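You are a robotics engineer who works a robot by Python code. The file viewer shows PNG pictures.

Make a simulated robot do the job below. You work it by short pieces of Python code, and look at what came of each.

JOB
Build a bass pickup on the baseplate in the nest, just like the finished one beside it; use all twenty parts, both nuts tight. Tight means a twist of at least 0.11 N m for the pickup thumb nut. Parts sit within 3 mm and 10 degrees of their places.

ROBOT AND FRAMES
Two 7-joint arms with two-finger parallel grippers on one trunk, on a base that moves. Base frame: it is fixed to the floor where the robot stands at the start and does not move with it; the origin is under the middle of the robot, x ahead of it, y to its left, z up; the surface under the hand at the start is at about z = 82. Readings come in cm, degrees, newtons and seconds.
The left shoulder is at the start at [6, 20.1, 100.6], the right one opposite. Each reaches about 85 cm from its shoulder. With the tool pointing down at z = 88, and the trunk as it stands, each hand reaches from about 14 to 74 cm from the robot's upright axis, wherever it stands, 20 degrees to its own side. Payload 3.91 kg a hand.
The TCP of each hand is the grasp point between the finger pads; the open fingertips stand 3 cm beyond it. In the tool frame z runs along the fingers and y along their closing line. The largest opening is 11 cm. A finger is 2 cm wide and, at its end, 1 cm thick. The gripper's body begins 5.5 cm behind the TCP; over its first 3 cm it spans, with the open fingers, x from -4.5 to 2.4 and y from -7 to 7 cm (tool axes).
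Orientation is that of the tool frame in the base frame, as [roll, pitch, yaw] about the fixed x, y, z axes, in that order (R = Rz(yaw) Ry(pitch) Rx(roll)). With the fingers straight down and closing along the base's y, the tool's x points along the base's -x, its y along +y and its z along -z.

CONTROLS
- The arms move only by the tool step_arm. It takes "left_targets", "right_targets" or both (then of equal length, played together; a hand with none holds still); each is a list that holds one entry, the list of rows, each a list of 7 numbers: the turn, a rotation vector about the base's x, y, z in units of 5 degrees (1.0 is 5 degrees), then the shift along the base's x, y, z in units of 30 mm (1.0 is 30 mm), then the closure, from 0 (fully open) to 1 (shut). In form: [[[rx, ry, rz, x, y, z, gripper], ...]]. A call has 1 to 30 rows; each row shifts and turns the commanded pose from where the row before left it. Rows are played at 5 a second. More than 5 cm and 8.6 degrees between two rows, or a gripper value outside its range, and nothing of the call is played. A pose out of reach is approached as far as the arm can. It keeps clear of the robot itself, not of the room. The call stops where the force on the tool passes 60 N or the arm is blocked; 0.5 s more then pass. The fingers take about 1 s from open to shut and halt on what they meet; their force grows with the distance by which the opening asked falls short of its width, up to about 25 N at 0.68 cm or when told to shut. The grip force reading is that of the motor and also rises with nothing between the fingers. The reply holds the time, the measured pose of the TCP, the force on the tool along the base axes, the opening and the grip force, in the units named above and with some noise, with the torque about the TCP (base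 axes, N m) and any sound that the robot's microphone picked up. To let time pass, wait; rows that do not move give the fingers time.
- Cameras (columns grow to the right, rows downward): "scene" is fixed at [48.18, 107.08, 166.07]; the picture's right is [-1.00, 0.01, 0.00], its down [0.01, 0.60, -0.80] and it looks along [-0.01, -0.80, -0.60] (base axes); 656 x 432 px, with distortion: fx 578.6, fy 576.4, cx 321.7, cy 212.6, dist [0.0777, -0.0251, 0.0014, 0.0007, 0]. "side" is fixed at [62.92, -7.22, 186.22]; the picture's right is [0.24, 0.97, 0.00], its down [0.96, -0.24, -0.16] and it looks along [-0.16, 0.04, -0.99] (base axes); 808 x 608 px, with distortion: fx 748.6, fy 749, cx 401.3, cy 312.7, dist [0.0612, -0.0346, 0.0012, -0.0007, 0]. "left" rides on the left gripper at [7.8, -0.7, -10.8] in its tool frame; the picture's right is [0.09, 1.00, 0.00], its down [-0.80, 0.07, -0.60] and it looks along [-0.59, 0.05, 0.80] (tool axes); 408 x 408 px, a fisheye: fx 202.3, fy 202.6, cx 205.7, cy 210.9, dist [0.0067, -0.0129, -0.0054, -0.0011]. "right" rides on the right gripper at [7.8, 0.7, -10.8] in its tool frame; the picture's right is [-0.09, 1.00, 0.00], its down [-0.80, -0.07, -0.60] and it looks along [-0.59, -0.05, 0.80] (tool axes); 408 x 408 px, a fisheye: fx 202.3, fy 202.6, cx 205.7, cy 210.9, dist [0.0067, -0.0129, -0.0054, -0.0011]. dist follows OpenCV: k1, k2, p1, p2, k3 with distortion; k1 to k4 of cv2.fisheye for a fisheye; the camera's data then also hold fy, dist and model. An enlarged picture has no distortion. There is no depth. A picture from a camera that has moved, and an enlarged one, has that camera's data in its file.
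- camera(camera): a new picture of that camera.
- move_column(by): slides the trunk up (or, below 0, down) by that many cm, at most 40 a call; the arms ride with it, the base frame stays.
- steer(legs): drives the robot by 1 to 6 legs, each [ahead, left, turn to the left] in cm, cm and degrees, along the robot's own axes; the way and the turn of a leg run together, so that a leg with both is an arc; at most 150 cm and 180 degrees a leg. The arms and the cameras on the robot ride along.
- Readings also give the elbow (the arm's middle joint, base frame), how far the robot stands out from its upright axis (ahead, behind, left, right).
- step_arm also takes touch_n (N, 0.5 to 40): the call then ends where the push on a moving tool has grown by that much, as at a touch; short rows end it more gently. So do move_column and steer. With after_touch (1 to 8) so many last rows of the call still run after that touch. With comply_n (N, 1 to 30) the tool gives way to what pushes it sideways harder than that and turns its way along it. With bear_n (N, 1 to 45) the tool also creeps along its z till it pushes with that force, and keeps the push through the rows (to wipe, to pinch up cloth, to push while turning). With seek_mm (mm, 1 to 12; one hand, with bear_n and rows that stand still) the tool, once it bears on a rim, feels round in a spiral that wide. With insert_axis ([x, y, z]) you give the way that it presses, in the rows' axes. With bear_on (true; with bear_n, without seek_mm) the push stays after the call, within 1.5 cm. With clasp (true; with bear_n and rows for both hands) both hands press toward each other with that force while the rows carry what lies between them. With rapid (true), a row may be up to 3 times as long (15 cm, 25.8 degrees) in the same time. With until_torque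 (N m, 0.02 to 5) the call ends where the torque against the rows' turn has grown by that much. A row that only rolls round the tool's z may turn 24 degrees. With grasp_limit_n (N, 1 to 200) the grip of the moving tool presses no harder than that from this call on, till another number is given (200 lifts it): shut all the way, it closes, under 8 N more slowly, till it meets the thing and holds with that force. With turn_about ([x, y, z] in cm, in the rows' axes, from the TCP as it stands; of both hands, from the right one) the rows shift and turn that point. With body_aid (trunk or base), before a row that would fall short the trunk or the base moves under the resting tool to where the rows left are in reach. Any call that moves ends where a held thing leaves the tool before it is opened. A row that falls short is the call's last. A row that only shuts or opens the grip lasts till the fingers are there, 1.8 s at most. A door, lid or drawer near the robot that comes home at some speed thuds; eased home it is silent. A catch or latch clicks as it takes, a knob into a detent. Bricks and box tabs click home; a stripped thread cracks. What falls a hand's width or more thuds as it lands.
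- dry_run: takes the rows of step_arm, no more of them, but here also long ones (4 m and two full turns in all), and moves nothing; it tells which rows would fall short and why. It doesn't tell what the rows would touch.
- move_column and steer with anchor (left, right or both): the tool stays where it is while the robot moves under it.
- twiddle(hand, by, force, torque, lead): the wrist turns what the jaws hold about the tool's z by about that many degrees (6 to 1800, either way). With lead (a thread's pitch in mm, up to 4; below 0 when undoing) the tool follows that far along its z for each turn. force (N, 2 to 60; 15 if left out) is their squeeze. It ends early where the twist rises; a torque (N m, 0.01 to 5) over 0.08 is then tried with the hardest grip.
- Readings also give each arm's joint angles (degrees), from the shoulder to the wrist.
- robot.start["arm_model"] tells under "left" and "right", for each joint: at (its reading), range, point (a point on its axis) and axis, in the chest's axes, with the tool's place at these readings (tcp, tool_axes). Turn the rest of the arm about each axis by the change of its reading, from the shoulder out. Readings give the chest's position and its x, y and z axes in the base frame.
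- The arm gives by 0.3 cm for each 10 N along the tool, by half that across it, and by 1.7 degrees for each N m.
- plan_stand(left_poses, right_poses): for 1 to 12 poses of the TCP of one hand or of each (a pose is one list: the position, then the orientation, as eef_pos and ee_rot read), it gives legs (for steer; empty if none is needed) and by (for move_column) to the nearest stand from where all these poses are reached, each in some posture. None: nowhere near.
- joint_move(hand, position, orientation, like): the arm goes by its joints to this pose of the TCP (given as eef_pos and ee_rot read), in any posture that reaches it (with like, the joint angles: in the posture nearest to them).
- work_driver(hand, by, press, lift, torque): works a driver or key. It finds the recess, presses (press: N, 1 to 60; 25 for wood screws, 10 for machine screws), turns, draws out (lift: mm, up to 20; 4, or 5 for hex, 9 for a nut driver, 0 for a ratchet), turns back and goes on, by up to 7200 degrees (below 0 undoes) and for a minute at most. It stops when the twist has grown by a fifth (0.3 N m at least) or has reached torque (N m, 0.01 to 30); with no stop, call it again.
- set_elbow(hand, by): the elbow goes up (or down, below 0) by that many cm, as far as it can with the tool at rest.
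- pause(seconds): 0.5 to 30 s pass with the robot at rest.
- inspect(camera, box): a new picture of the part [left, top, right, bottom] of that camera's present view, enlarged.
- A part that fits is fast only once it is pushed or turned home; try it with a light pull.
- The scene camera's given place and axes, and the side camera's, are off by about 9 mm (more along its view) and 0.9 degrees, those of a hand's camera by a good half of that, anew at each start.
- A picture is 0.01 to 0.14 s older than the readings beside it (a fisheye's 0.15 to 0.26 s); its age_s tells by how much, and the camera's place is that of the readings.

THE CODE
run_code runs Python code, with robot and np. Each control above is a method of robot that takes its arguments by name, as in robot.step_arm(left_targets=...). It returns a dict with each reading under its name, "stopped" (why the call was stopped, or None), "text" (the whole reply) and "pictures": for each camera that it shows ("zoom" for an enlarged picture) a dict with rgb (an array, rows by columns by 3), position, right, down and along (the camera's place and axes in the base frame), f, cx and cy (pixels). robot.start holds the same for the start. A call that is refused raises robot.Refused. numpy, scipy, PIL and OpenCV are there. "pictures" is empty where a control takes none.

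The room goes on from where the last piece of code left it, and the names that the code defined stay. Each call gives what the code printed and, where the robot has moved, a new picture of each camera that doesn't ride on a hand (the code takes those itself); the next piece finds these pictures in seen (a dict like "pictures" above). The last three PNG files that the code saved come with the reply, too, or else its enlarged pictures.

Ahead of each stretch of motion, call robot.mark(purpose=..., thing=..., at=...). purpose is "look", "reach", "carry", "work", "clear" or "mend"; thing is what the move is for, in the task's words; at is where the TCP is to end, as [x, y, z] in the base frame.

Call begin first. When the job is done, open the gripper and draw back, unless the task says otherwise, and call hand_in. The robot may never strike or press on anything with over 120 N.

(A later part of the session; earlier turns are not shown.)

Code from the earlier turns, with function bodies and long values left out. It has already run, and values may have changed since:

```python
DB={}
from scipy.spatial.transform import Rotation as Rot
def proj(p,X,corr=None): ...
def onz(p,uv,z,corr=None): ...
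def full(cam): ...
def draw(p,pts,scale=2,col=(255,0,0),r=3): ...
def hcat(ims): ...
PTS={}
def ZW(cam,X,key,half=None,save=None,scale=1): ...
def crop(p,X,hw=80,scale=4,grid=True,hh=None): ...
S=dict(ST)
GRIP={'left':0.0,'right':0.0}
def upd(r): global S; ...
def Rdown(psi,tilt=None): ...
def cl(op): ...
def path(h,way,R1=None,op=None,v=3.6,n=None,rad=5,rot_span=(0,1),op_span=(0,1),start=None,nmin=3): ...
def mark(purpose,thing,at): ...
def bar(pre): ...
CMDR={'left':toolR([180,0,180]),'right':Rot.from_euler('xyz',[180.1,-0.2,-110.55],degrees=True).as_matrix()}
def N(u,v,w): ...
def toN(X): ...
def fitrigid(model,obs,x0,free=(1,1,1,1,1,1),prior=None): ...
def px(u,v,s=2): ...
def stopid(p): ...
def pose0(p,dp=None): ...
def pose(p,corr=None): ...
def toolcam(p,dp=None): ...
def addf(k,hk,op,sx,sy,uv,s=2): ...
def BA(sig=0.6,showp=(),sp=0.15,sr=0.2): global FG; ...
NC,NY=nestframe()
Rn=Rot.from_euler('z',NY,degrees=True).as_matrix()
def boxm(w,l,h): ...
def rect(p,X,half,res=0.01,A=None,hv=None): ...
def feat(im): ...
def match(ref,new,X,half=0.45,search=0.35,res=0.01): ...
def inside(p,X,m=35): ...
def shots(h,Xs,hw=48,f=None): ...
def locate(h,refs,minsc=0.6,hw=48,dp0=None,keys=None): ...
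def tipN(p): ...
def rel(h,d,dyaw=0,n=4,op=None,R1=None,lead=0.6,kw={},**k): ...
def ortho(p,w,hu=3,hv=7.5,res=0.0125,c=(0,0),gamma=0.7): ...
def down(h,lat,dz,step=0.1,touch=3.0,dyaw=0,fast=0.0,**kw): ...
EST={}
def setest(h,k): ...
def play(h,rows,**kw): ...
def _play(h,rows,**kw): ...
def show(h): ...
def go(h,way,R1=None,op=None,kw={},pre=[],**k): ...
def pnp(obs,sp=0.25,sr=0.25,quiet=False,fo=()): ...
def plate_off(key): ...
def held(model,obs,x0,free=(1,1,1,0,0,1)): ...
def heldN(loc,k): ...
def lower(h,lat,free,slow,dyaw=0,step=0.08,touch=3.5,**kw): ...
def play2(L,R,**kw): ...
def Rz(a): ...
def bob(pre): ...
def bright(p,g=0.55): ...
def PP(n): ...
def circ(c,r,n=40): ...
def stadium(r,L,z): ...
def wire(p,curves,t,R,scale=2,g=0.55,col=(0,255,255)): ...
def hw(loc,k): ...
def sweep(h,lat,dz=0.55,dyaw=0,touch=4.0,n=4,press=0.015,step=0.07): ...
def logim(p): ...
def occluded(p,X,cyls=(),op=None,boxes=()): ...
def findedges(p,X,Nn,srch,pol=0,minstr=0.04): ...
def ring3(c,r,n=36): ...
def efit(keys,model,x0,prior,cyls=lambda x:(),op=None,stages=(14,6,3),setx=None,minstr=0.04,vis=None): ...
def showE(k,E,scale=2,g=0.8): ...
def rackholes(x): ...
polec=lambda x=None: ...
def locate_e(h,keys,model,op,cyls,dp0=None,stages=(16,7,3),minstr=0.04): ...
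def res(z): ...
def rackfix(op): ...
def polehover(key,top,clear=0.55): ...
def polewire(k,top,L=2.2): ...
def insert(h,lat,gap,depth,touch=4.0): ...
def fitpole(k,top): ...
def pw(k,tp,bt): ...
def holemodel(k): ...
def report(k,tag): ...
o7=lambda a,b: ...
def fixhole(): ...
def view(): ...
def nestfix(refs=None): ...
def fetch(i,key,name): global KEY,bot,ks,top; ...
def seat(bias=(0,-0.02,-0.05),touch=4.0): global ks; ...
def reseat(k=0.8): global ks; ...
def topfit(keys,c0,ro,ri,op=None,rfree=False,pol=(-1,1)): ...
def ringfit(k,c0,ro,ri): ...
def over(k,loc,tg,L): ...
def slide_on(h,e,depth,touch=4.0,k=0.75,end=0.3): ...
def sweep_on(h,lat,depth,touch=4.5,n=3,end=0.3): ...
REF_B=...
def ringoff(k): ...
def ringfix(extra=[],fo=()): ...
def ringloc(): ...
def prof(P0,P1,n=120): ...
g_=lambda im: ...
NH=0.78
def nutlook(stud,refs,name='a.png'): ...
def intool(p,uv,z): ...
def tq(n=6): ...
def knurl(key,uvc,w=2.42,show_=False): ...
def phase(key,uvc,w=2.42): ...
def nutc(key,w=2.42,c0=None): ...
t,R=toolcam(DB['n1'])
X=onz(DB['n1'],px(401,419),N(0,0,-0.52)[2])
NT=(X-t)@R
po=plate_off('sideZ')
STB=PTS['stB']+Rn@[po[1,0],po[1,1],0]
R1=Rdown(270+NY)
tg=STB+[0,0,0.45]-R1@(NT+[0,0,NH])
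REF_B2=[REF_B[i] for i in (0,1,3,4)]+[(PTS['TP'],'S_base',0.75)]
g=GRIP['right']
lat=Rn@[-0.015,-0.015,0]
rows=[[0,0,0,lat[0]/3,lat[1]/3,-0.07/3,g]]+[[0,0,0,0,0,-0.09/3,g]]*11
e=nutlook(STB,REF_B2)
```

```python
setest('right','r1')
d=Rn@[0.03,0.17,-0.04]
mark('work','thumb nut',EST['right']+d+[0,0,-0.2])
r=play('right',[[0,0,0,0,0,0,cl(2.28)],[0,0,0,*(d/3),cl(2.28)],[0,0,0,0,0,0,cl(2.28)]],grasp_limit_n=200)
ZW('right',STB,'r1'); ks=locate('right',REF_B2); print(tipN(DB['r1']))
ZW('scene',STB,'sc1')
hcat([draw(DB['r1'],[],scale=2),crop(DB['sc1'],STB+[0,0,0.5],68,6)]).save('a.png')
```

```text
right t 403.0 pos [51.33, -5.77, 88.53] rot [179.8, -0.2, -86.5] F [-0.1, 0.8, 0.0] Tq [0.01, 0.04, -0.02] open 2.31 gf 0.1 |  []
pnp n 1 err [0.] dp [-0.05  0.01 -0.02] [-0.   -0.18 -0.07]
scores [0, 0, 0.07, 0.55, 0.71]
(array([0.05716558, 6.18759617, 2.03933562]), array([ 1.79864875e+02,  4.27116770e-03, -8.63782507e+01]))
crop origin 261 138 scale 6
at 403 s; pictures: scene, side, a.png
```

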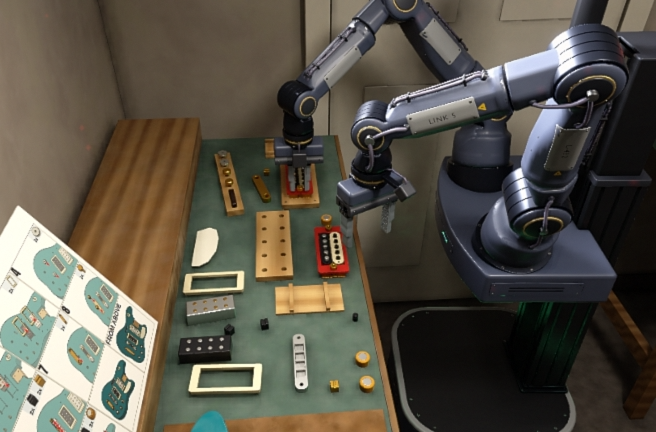

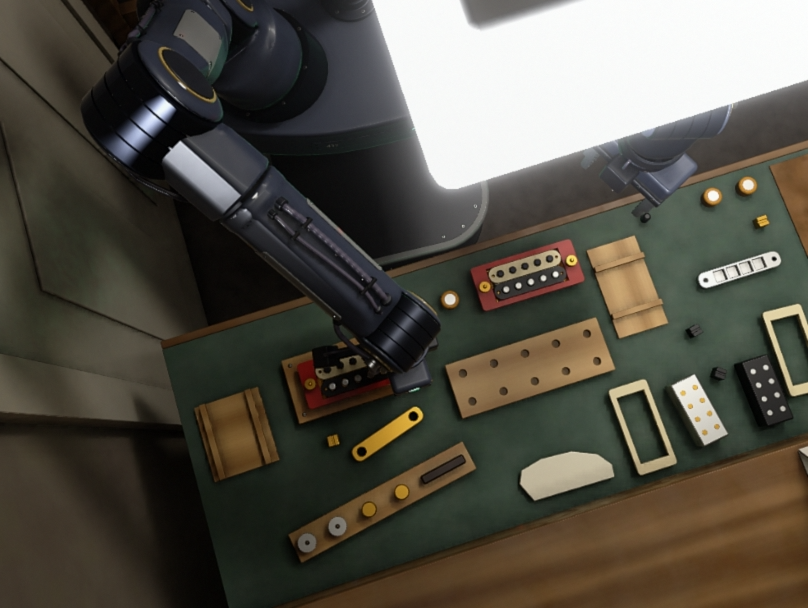

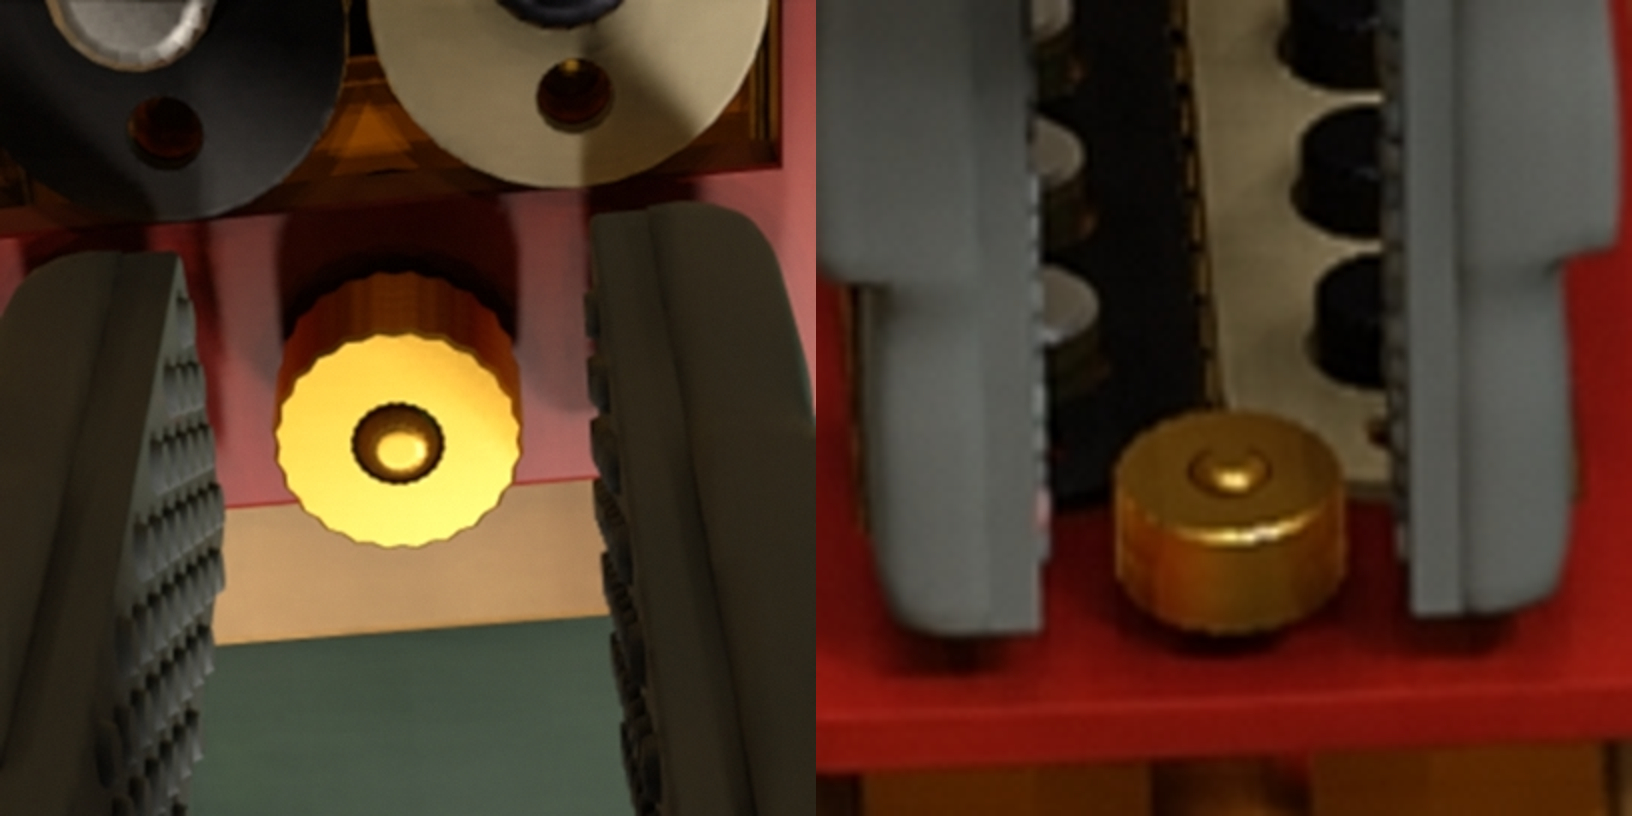

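```python
a=intool(DB['r1'],px(398,443),2.496); print(a)
# x = a + .6*dz ; dv = x+0.163 ; .8dz+.6dv=.122
dz=(0.122-0.6*(a[0]+0.163))/(0.8+0.36); dv=a[0]+0.6*dz+0.163; print('dz',dz,'dv',dv,'nut x',a[0]+0.6*dz)
if abs(a[0]+0.6*dz)<0.1 and abs(a[1])<0.12 and dz<0.15:
    r=upd(robot.twiddle(hand='right',by=1800,force=15,lead=0.8,torque=0.13)); print(r['text'][r['text'].find('right_eef_pos'):])
    ZW('scene',STB,'sc1')
    f=full('right'); pose0(f); ZW('right',STB,'r1'); hcat([draw(DB['r1'],[STB],scale=2),crop(DB['sc1'],STB+[0,0,0.5],68,6)]).save('a.png')
    draw(f,[PTS[n] for n in('S1','S3','S2','S4','TP','K1')],scale=2).save('b.png')
```

```text
[-0.15341834 -0.02647756  2.496     ]
dz 0.10021638027383908 dv 0.06971149296821452 nut x -0.09328850703178548
right_eef_pos: [51.36, -5.74, 88.44]
right_ee_rot: [-179.6, -0.5, 2.6]
right_contact_force: [0.1, -0.4, 0.2]
right_mean force: [0.11, 0.06, -0.09]
right_ft_torque: [-0.03, 0.01, 0.01]
right_opening: 2.3
right_grip_force: 0.0
right_joint angles: [-52.8, 60.7, -56.7, 85.3, 32.3, 60.1, 172.5]
right_elbow: [23.71, -3.99, 124.3]
trunk travel left (down, up): [-45.1, 13.9]
robot x, y, heading: [0.06, -0.29, -0.2]
stands out: [61.5, 28.7, 38.3, 29.7]
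chest position: [0.18, 0.15, 100.64]
chest axes: [[1.0, 0.0, -0.0018], [0.0, 1.0, -0.0009], [0.0018, 0.0009, 1.0]]
fingers rolled: 1350.0
strokes: 8
crop origin 261 138 scale 6
at 470 s; pictures: scene, side, a.png, b.png
```

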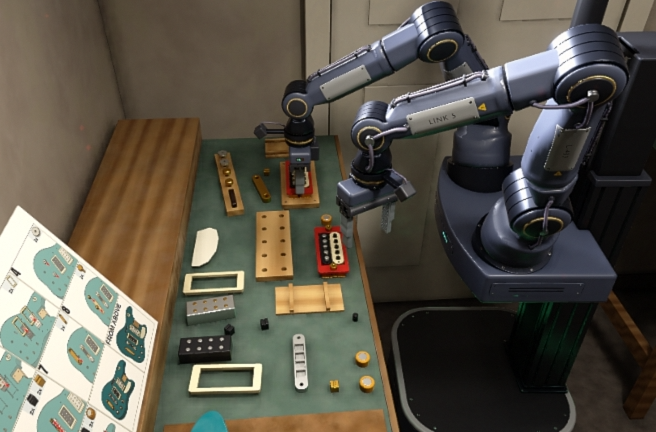

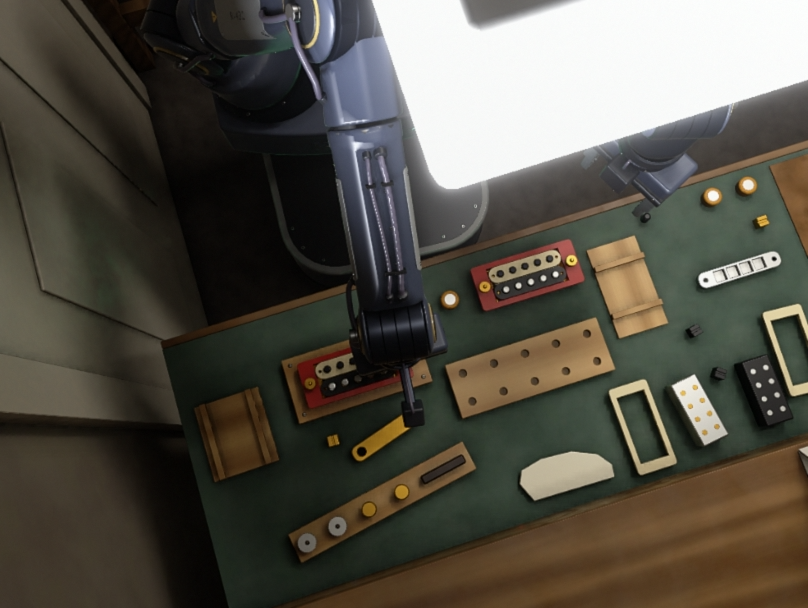

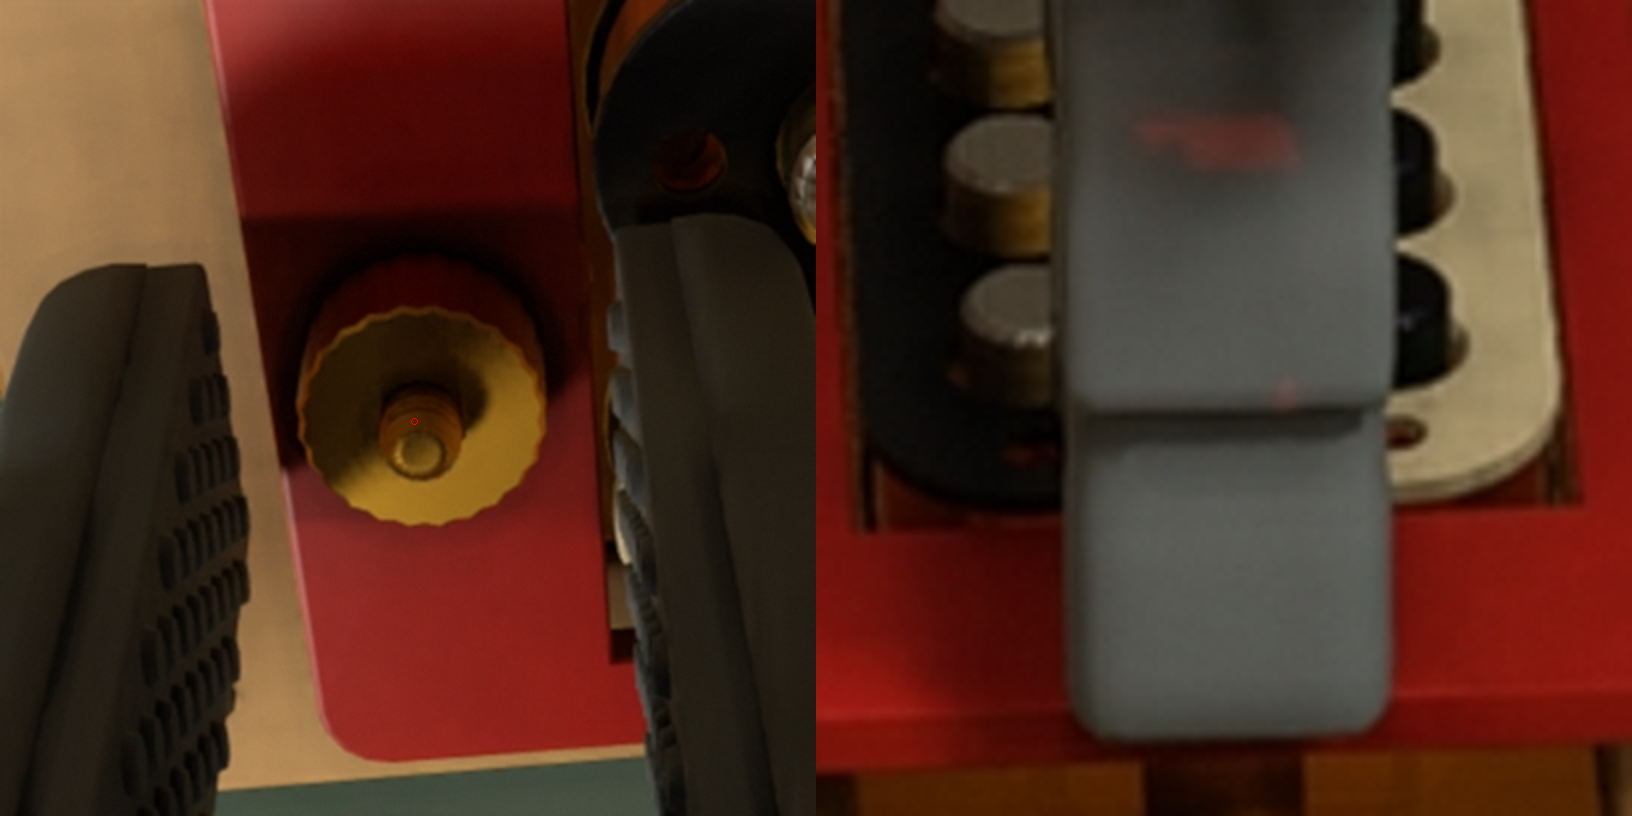

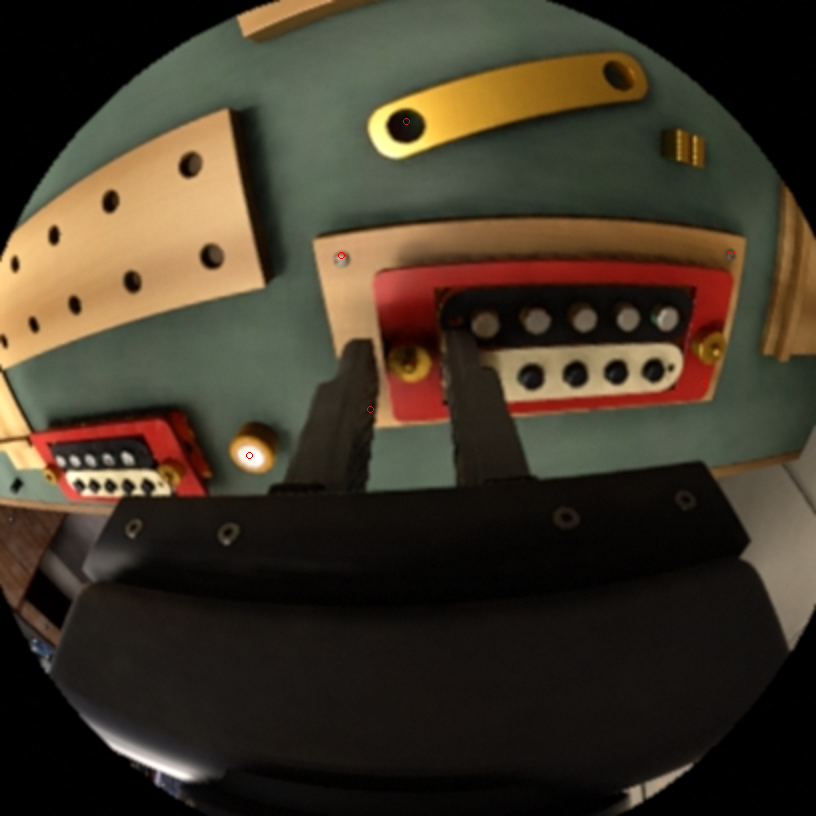

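```python
print(r['stopped'])
r=upd(robot.twiddle(hand='right',by=540,force=15,lead=0.8,torque=0.13)); print(r['text'][r['text'].find('right_eef_pos'):])
ZW('scene',STB,'sc1')
f=full('right'); pose0(f); ZW('right',STB,'r1'); hcat([draw(bright(DB['r1'],0.7),[STB],scale=2),crop(DB['sc1'],STB+[0,0,0.5],68,6)]).save('a.png')
draw(f,[PTS[n] for n in('S1','S3','S2','S4','TP','K1')],scale=2).save('b.png')
```

```text
None
right_eef_pos: [51.32, -5.47, 88.35]
right_ee_rot: [179.9, -0.6, 2.4]
right_contact_force: [-0.2, 0.1, 0.8]
right_mean force: [0.04, -0.68, -0.27]
right_ft_torque: [-0.02, 0.01, 0.01]
right_opening: 2.35
right_grip_force: 0.2
right_joint angles: [-53.3, 61.1, -57.1, 85.0, 32.4, 60.3, 173.1]
right_elbow: [23.72, -3.57, 124.05]
trunk travel left (down, up): [-45.1, 13.9]
robot x, y, heading: [0.06, -0.29, -0.2]
stands out: [61.5, 28.7, 38.3, 29.7]
chest position: [0.18, 0.15, 100.62]
chest axes: [[1.0, 0.0, -0.0018], [0.0, 1.0, -0.0009], [0.0018, 0.0009, 1.0]]
fingers rolled: 540.0
strokes: 7
crop origin 261 138 scale 6
at 526 s; pictures: scene, side, a.png, b.png
```

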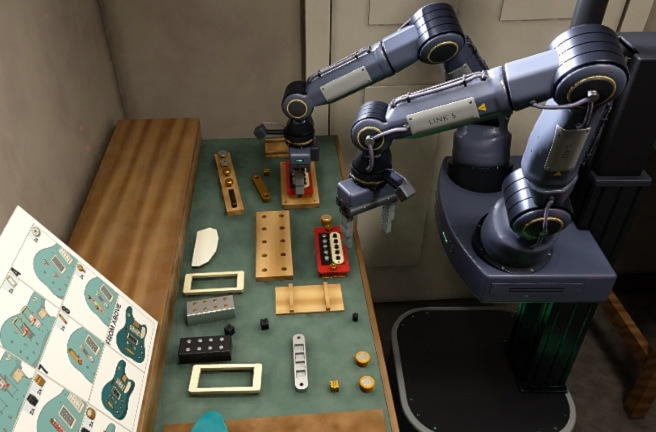

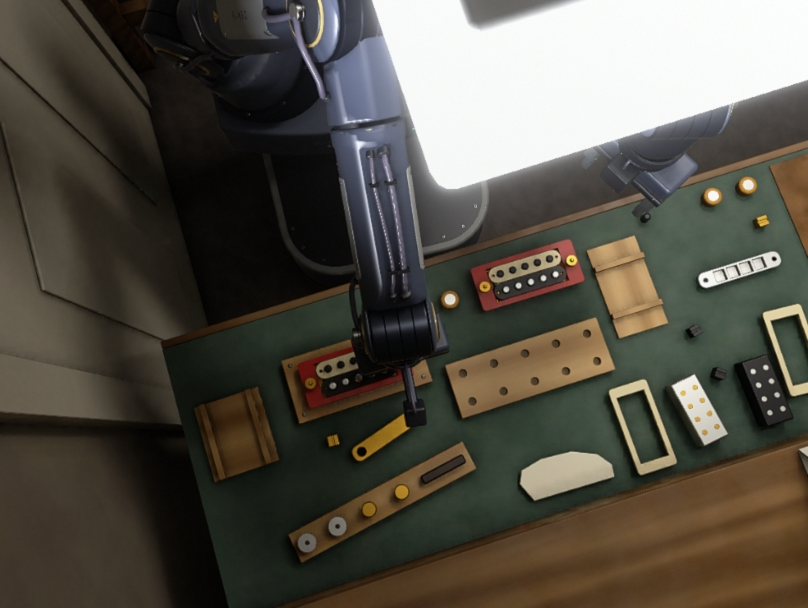

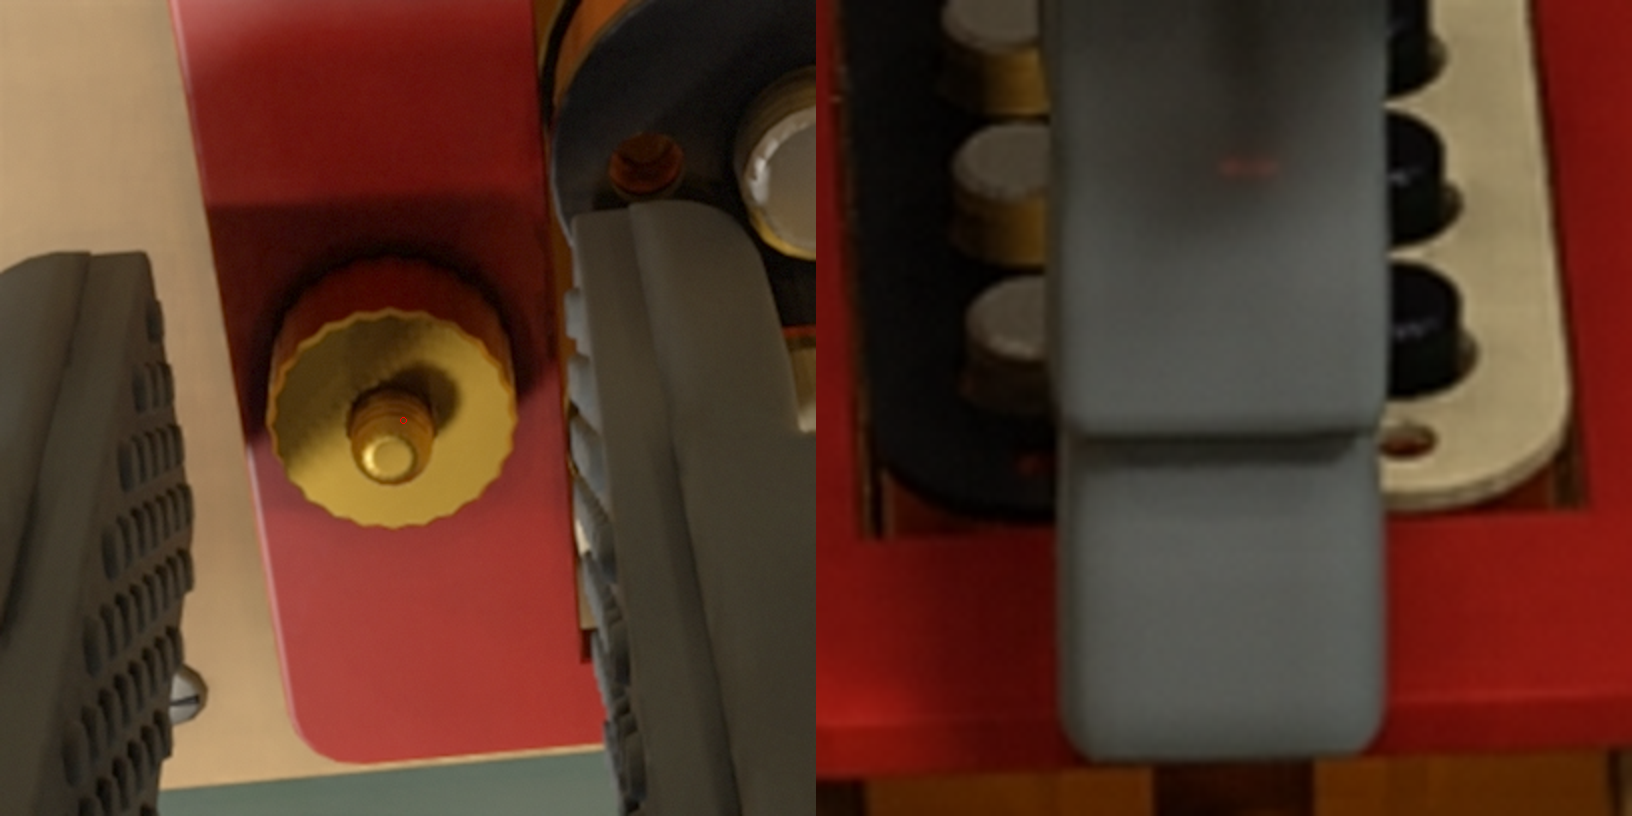

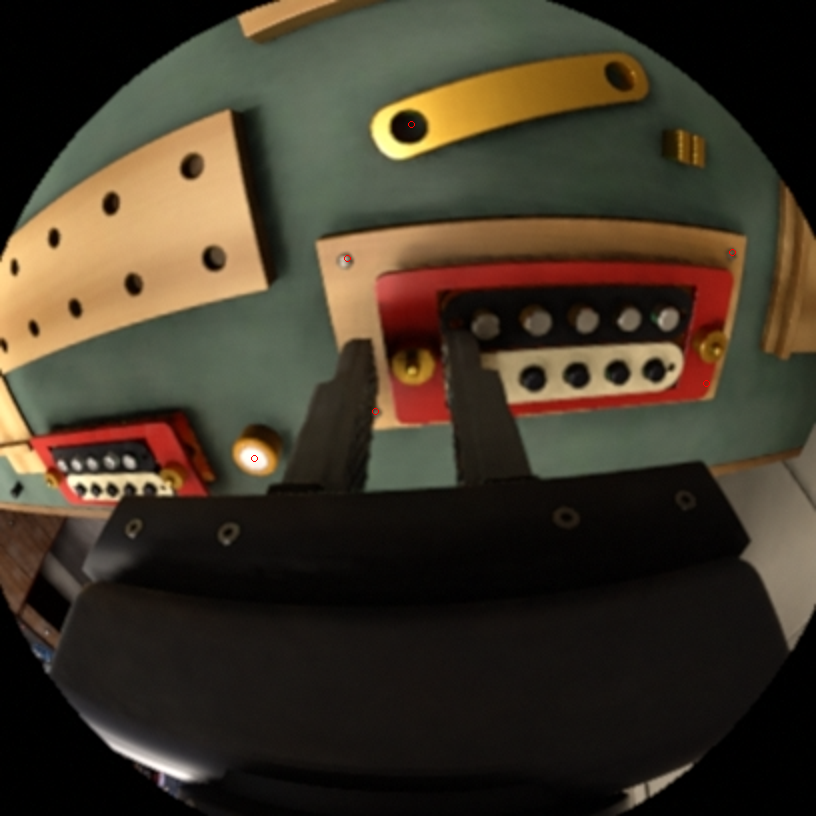

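```python
k2=shots('right',[PTS['S4'],PTS['S3'],PTS['TP'],PTS['K1']],hw=40,f=f)
ims=[draw(DB[k],[PTS[n] for n in('S2','S4','S1','S3','K1','TP')],scale=2) for k in k2]
print(k2); hcat(ims[:2]).save('a.png'); hcat(ims[2:4]).save('b.png')
```

```text
['r302', 'r303', 'r304', 'r305']
at 526 s; pictures: a.png, b.png
```

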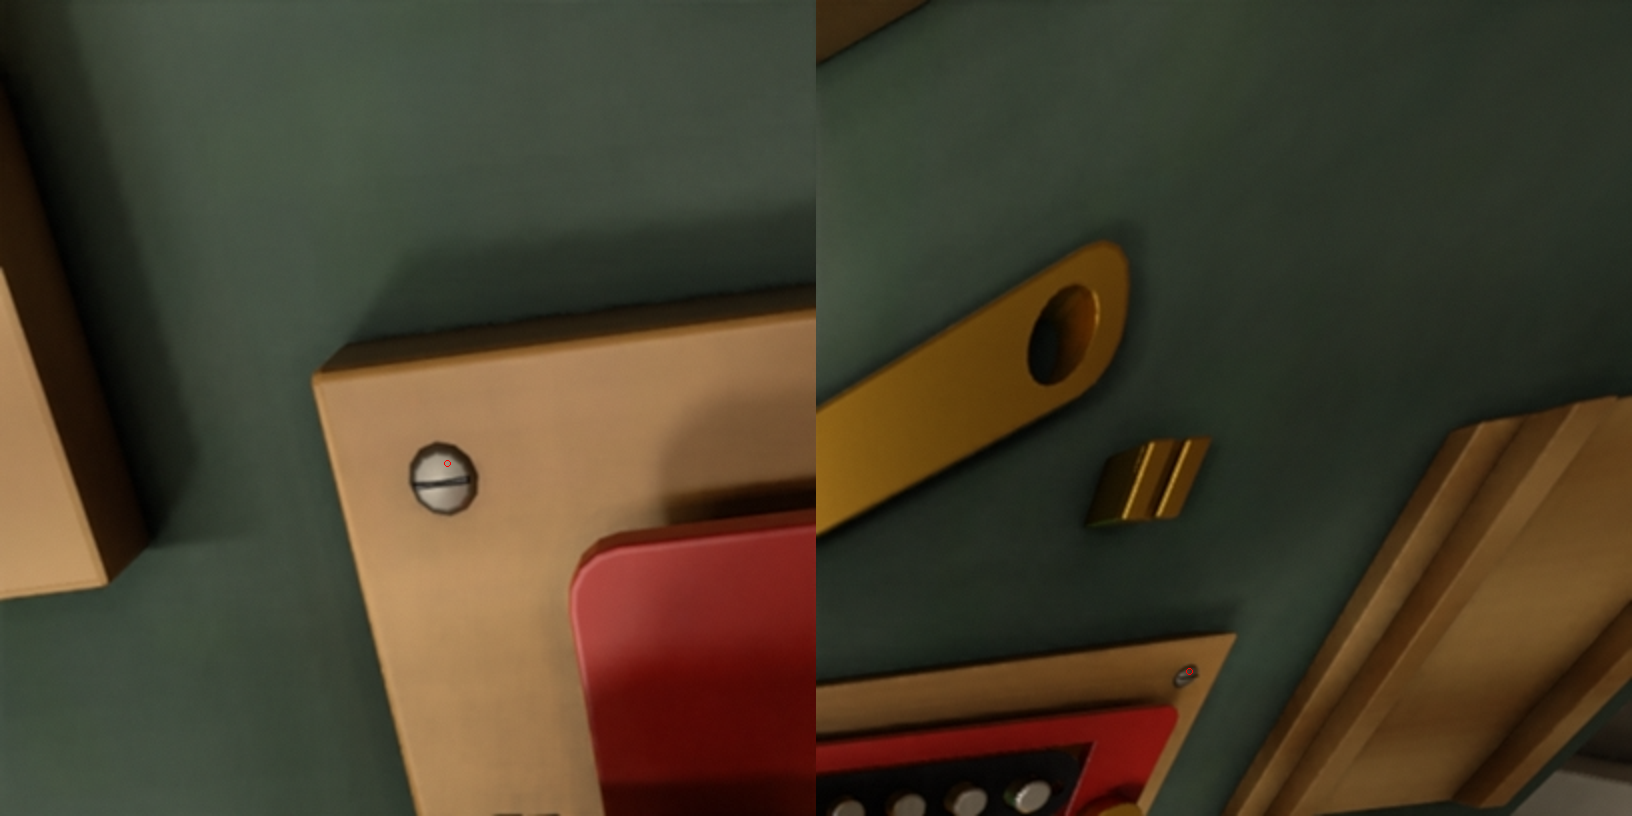

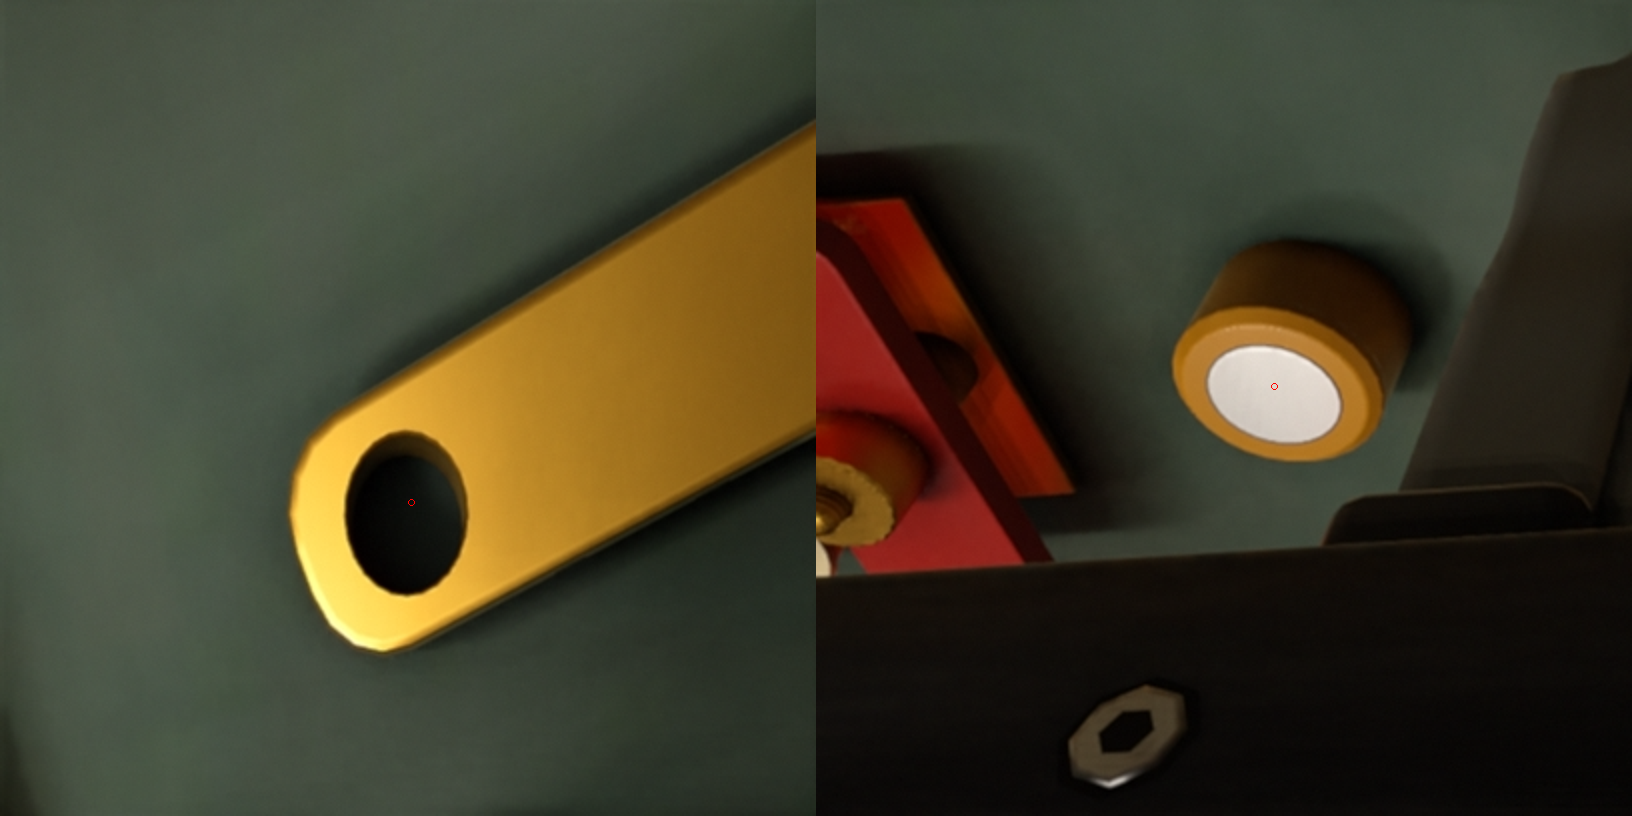

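```python
obs=[(PTS['S4'],'r302',px(444,479)),(PTS['S3'],'r303',px(1186-816,675)),(PTS['TP'],'r304',px(406,516)),(PTS['K1'],'r305',px(1274-816,395))]
pnp(obs); print(tipN(DB['r1']))
DB['b0']=DB['r1']; t,R=toolcam(DB['b0'])
tipB=onz(DB['b0'],px(389,458),N(0,0,2.8)[2]); print('stud',toN(tipB),(tipB-t)@R)
for w in (2.36,2.44,2.5): X=onz(DB['b0'],px(392,422),N(0,0,w)[2]); print(w,toN(X),(X-t)@R)
print(phase('b0',px(392,422),2.44))
```

```text
pnp n 4 err [0.5 0.  0.4 0.2] dp [ 0.01  0.02 -0.11] [ 0.12 -0.07 -0.02]
(array([0.05893881, 6.40986525, 2.07796096]), array([179.93227386,  -0.39737524,   2.32087839]))
stud [-0.09393198  6.34660793  2.8       ] [-0.14618588  0.06801401  2.27700959]
2.36 [-0.09187853  6.3285265   2.36      ] [-0.14672077  0.08551667  2.71703746]
2.44 [-0.04897467  6.32358531  2.44      ] [-0.10315044  0.08944947  2.63734232]
2.5 [-0.01679678  6.31987942  2.5       ] [-0.0704727   0.09239907  2.57757096]
[np.float64(12.7), np.float64(13.5)]
at 526 s; pictures: none, as the robot has not moved
```

```python
setest('right','b0'); CMDR['right']=Rot.from_euler('xyz',S['right_ee_rot'],degrees=True).as_matrix(); GRIP['right']=cl(2.35)
d=Rn@[-0.16,-0.07,0.66]
mark('work','thumb nut',EST['right']+d+[0,0,-0.3])
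rows=path('right',[EST['right']+d],Rdown(140),start=(EST['right'],CMDR['right']))
for i,w in enumerate(rows):
    w[3:6]=list(d/3/4) if i<4 else [0,0,0]; w[6]=cl(2.35) if i<7 else cl(1.0)
rows+=[[0,0,0,0,0,0,cl(1.0)]]*2
r=play('right',rows)
f=full('right'); pose0(f)
k2=shots('right',[PTS['S2'],PTS['S4'],PTS['K1'],PTS['TP']],hw=40,f=f)
ZW('right',tipB,'b1'); ZW('scene',STB,'sc1')
hcat([draw(bright(DB['b1'],0.7),[],scale=2),crop(DB['sc1'],STB+[0,0,0.5],68,6)]).save('a.png')
ims=[draw(DB[k],[PTS[n] for n in('S2','S4','S1','S3','TP','K1')],scale=2) for k in k2]
print(k2); hcat(ims[:2]).save('b.png'); hcat(ims[2:4]).save('c.png')
```

```text
right t 530.4 pos [51.14, -5.58, 89.01] rot [-179.6, -0.2, 140.3] F [-0.05, -0.09, 0.2] Tq [0.02, -0.01, 0.01] open 0.92 gf 0.1 |  []
crop origin 261 138 scale 6
['r306', 'r307', 'r308', 'r309']
at 530 s; pictures: scene, side, a.png, b.png, c.png
```

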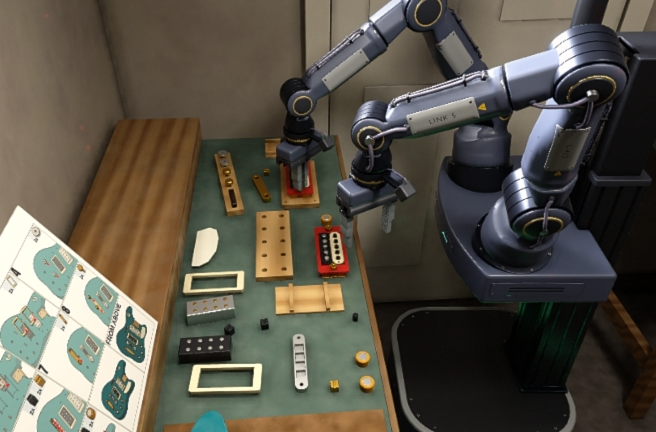

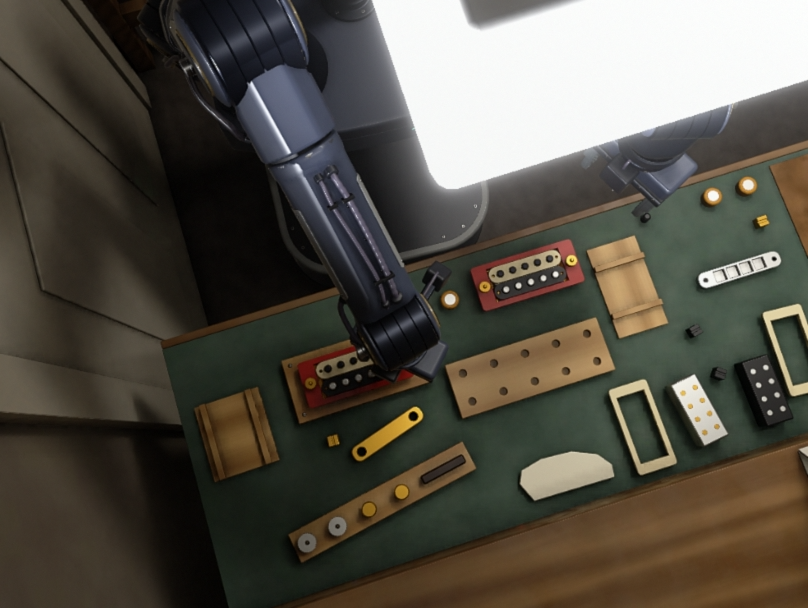

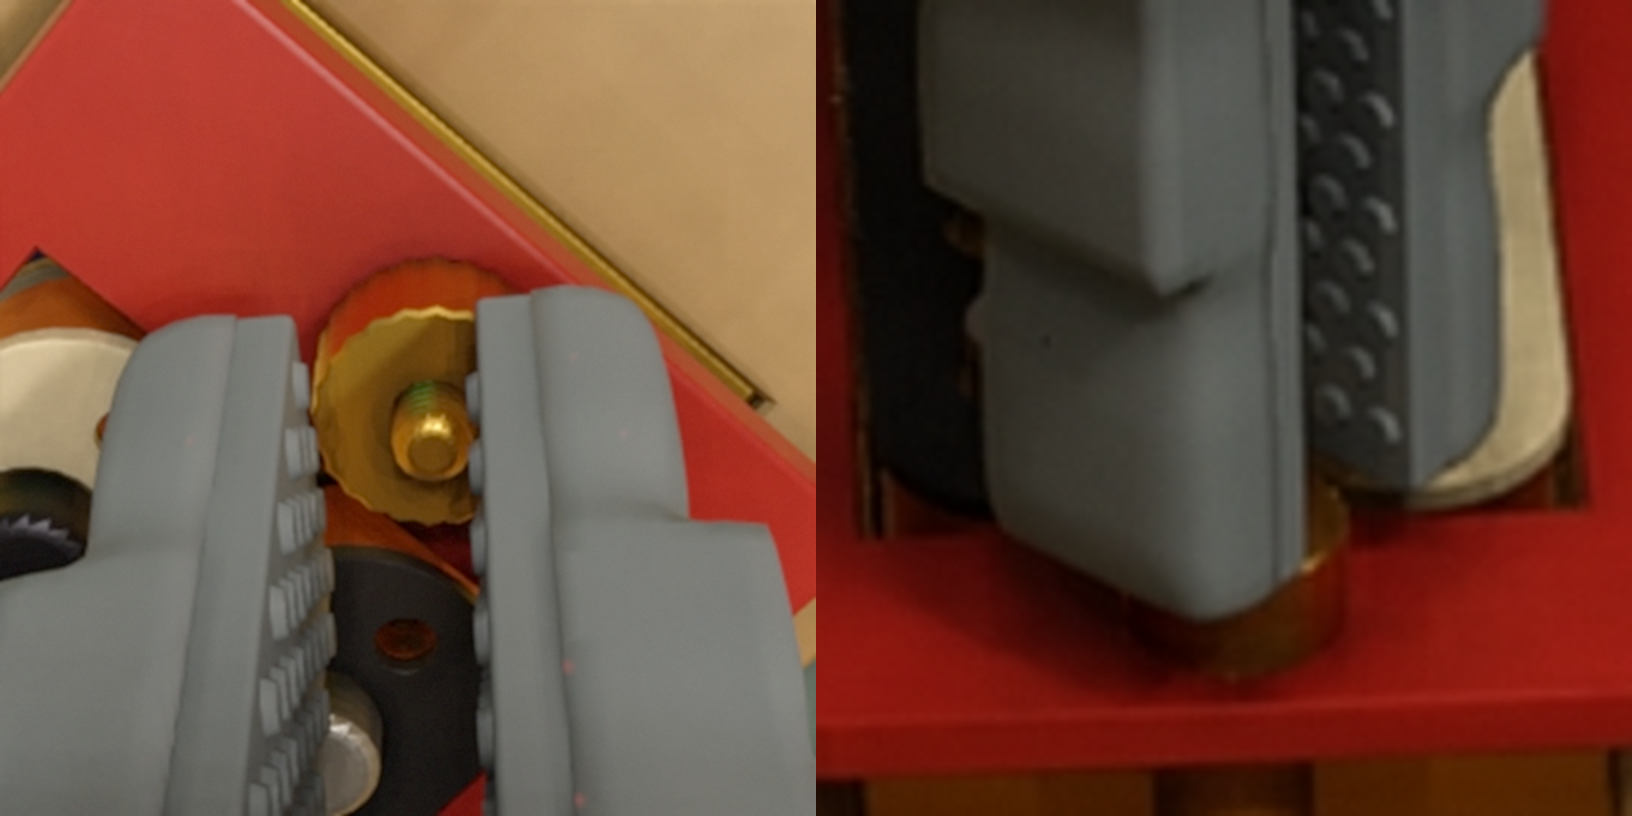

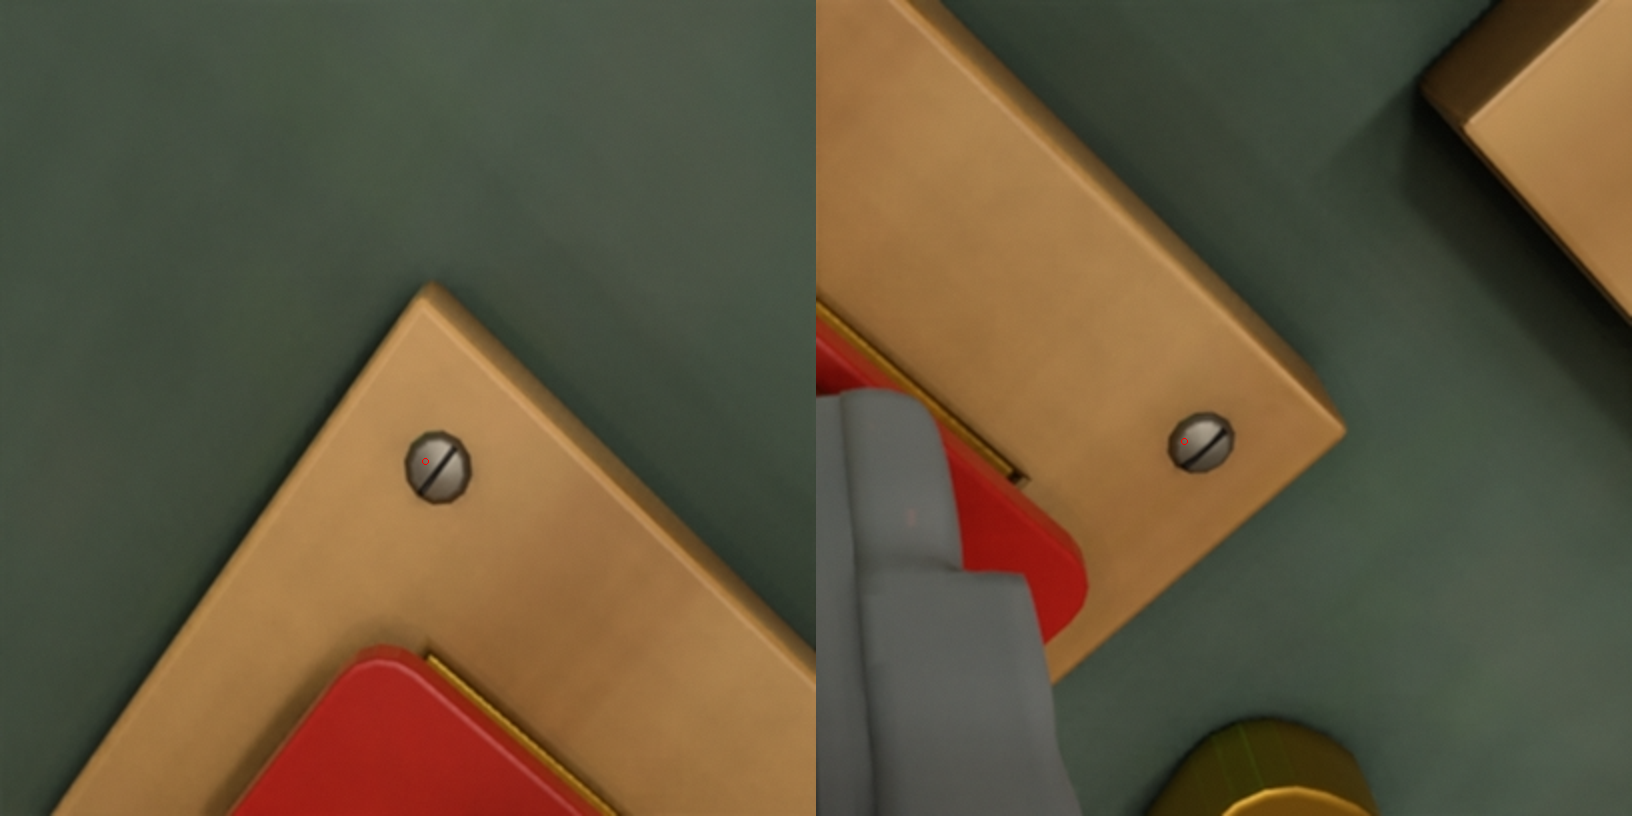

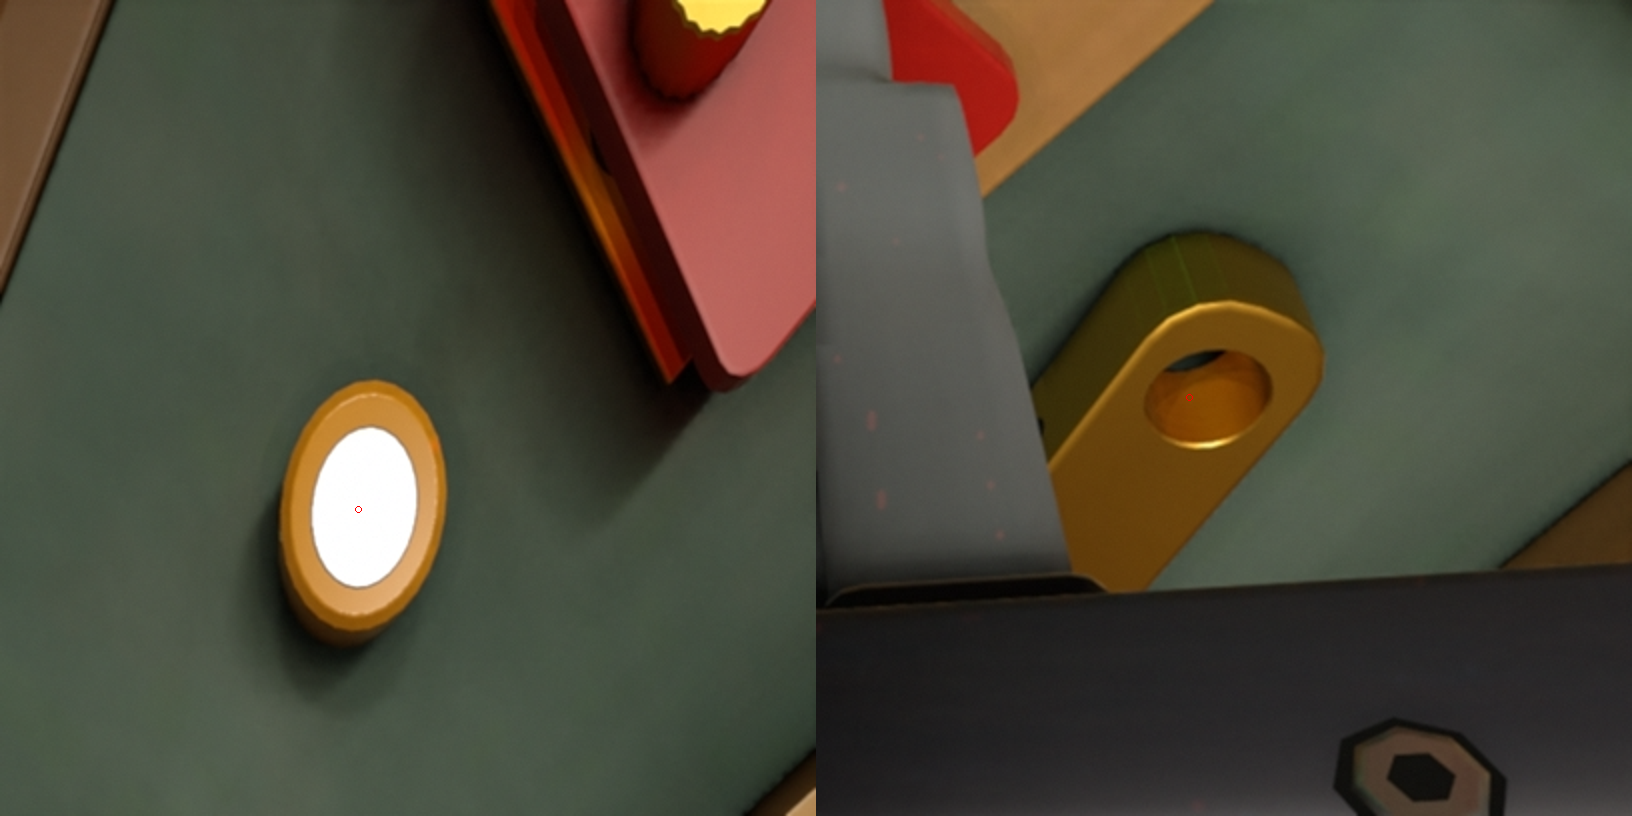

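```python
obs=[(PTS['S2'],'r306',px(438,468)),(PTS['S4'],'r307',px(1202-816,442)),(PTS['K1'],'r308',px(365,509)),(PTS['TP'],'r309',px(1208-816,399))]
pnp(obs); print(tipN(DB['b1']))
t,R=toolcam(DB['b1'])
tipB=onz(DB['b1'],px(432,453),N(0,0,2.8)[2]); print('stud',toN(tipB),(tipB-t)@R)
X=onz(DB['b1'],px(433,419),N(0,0,2.42)[2]); print(toN(X),(X-t)@R,phase('b1',px(433,419),2.42))
REF_K=[(obs[0][0],'r306',0.45),(obs[1][0],'r307',0.45),(obs[2][0],'r308',0.9),(obs[3][0],'r309',0.7)]
off=(X-(t+R@[0,0,3]))@Rn; print('nut minus tips',off)
```

```text
pnp n 4 err [0.7 0.7 0.4 0.2] dp [-0.02 -0.11 -0.35] [-0.12 -0.05 -0.07]
(array([-0.09222868,  6.08201669,  2.64494657]), array([-179.71630053,    0.26129914,  139.94633244]))
stud [-2.27728100e-03  6.27573681e+00  2.80000000e+00] [0.06860954 0.20125258 2.84363365]
[-0.02148978  6.30705694  2.42      ] [0.1058943  0.21241311 3.22341695] [np.float64(1.0), np.float64(12.9)]
nut minus tips [ 0.0707389   0.22504025 -0.22494657]
at 530 s; pictures: none, as the robot has not moved
```

```python
setest('right','b1'); g=GRIP['right']; lat=Rn@[0.02,0.17,0]
r=play('right',[[0,0,0,lat[0]/6,lat[1]/6,-0.03/3,g]]*2+[[0,0,0,0,0,-0.09/3,g]]*5,touch_n=3)
def topcheck(key):
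    ZW('right',tipB,key); ks=locate('right',REF_K); print(tipN(DB[key]))
    t,R=toolcam(DB[key]); c=tipB.copy(); c[2]=N(0,0,2.42)[2]; print('nut in tool',((c-t)@R).round(3),'nut minus tips',((c-t-R@[0,0,3])@Rn).round(3),proj(DB[key],c)*2)
    ZW('scene',STB,'sc1')
    hcat([draw(bright(DB[key],0.7),[c,tipB],scale=2),crop(DB['sc1'],STB+[0,0,0.5],68,6)]).save('a.png')
topcheck('b2')
```

```text
right t 532.4 pos [51.31, -5.43, 88.82] rot [-179.7, -0.1, 140.0] F [-0.1, 0.0, 0.4] Tq [0.0, -0.01, 0.01] open 0.92 gf 0.0 | stopped in row 7 (right hand): the force on the tool changed by as much as  []
pnp n 4 err [0.2 0.1 0.2 0. ] dp [-0.01 -0.04 -0.24] [-0.09  0.03  0.04]
scores [0.99, 0.99, 0.92, 0.94]
(array([-0.0165837 ,  6.36423534,  2.48141984]), array([-179.53422717,    0.21805867,  140.07448993]))
nut in tool [-0.071 -0.054  3.062] nut minus tips [ 0.014 -0.088 -0.061] [417.61404592 398.66337514]
crop origin 261 138 scale 6
at 532 s; pictures: scene, side, a.png
```

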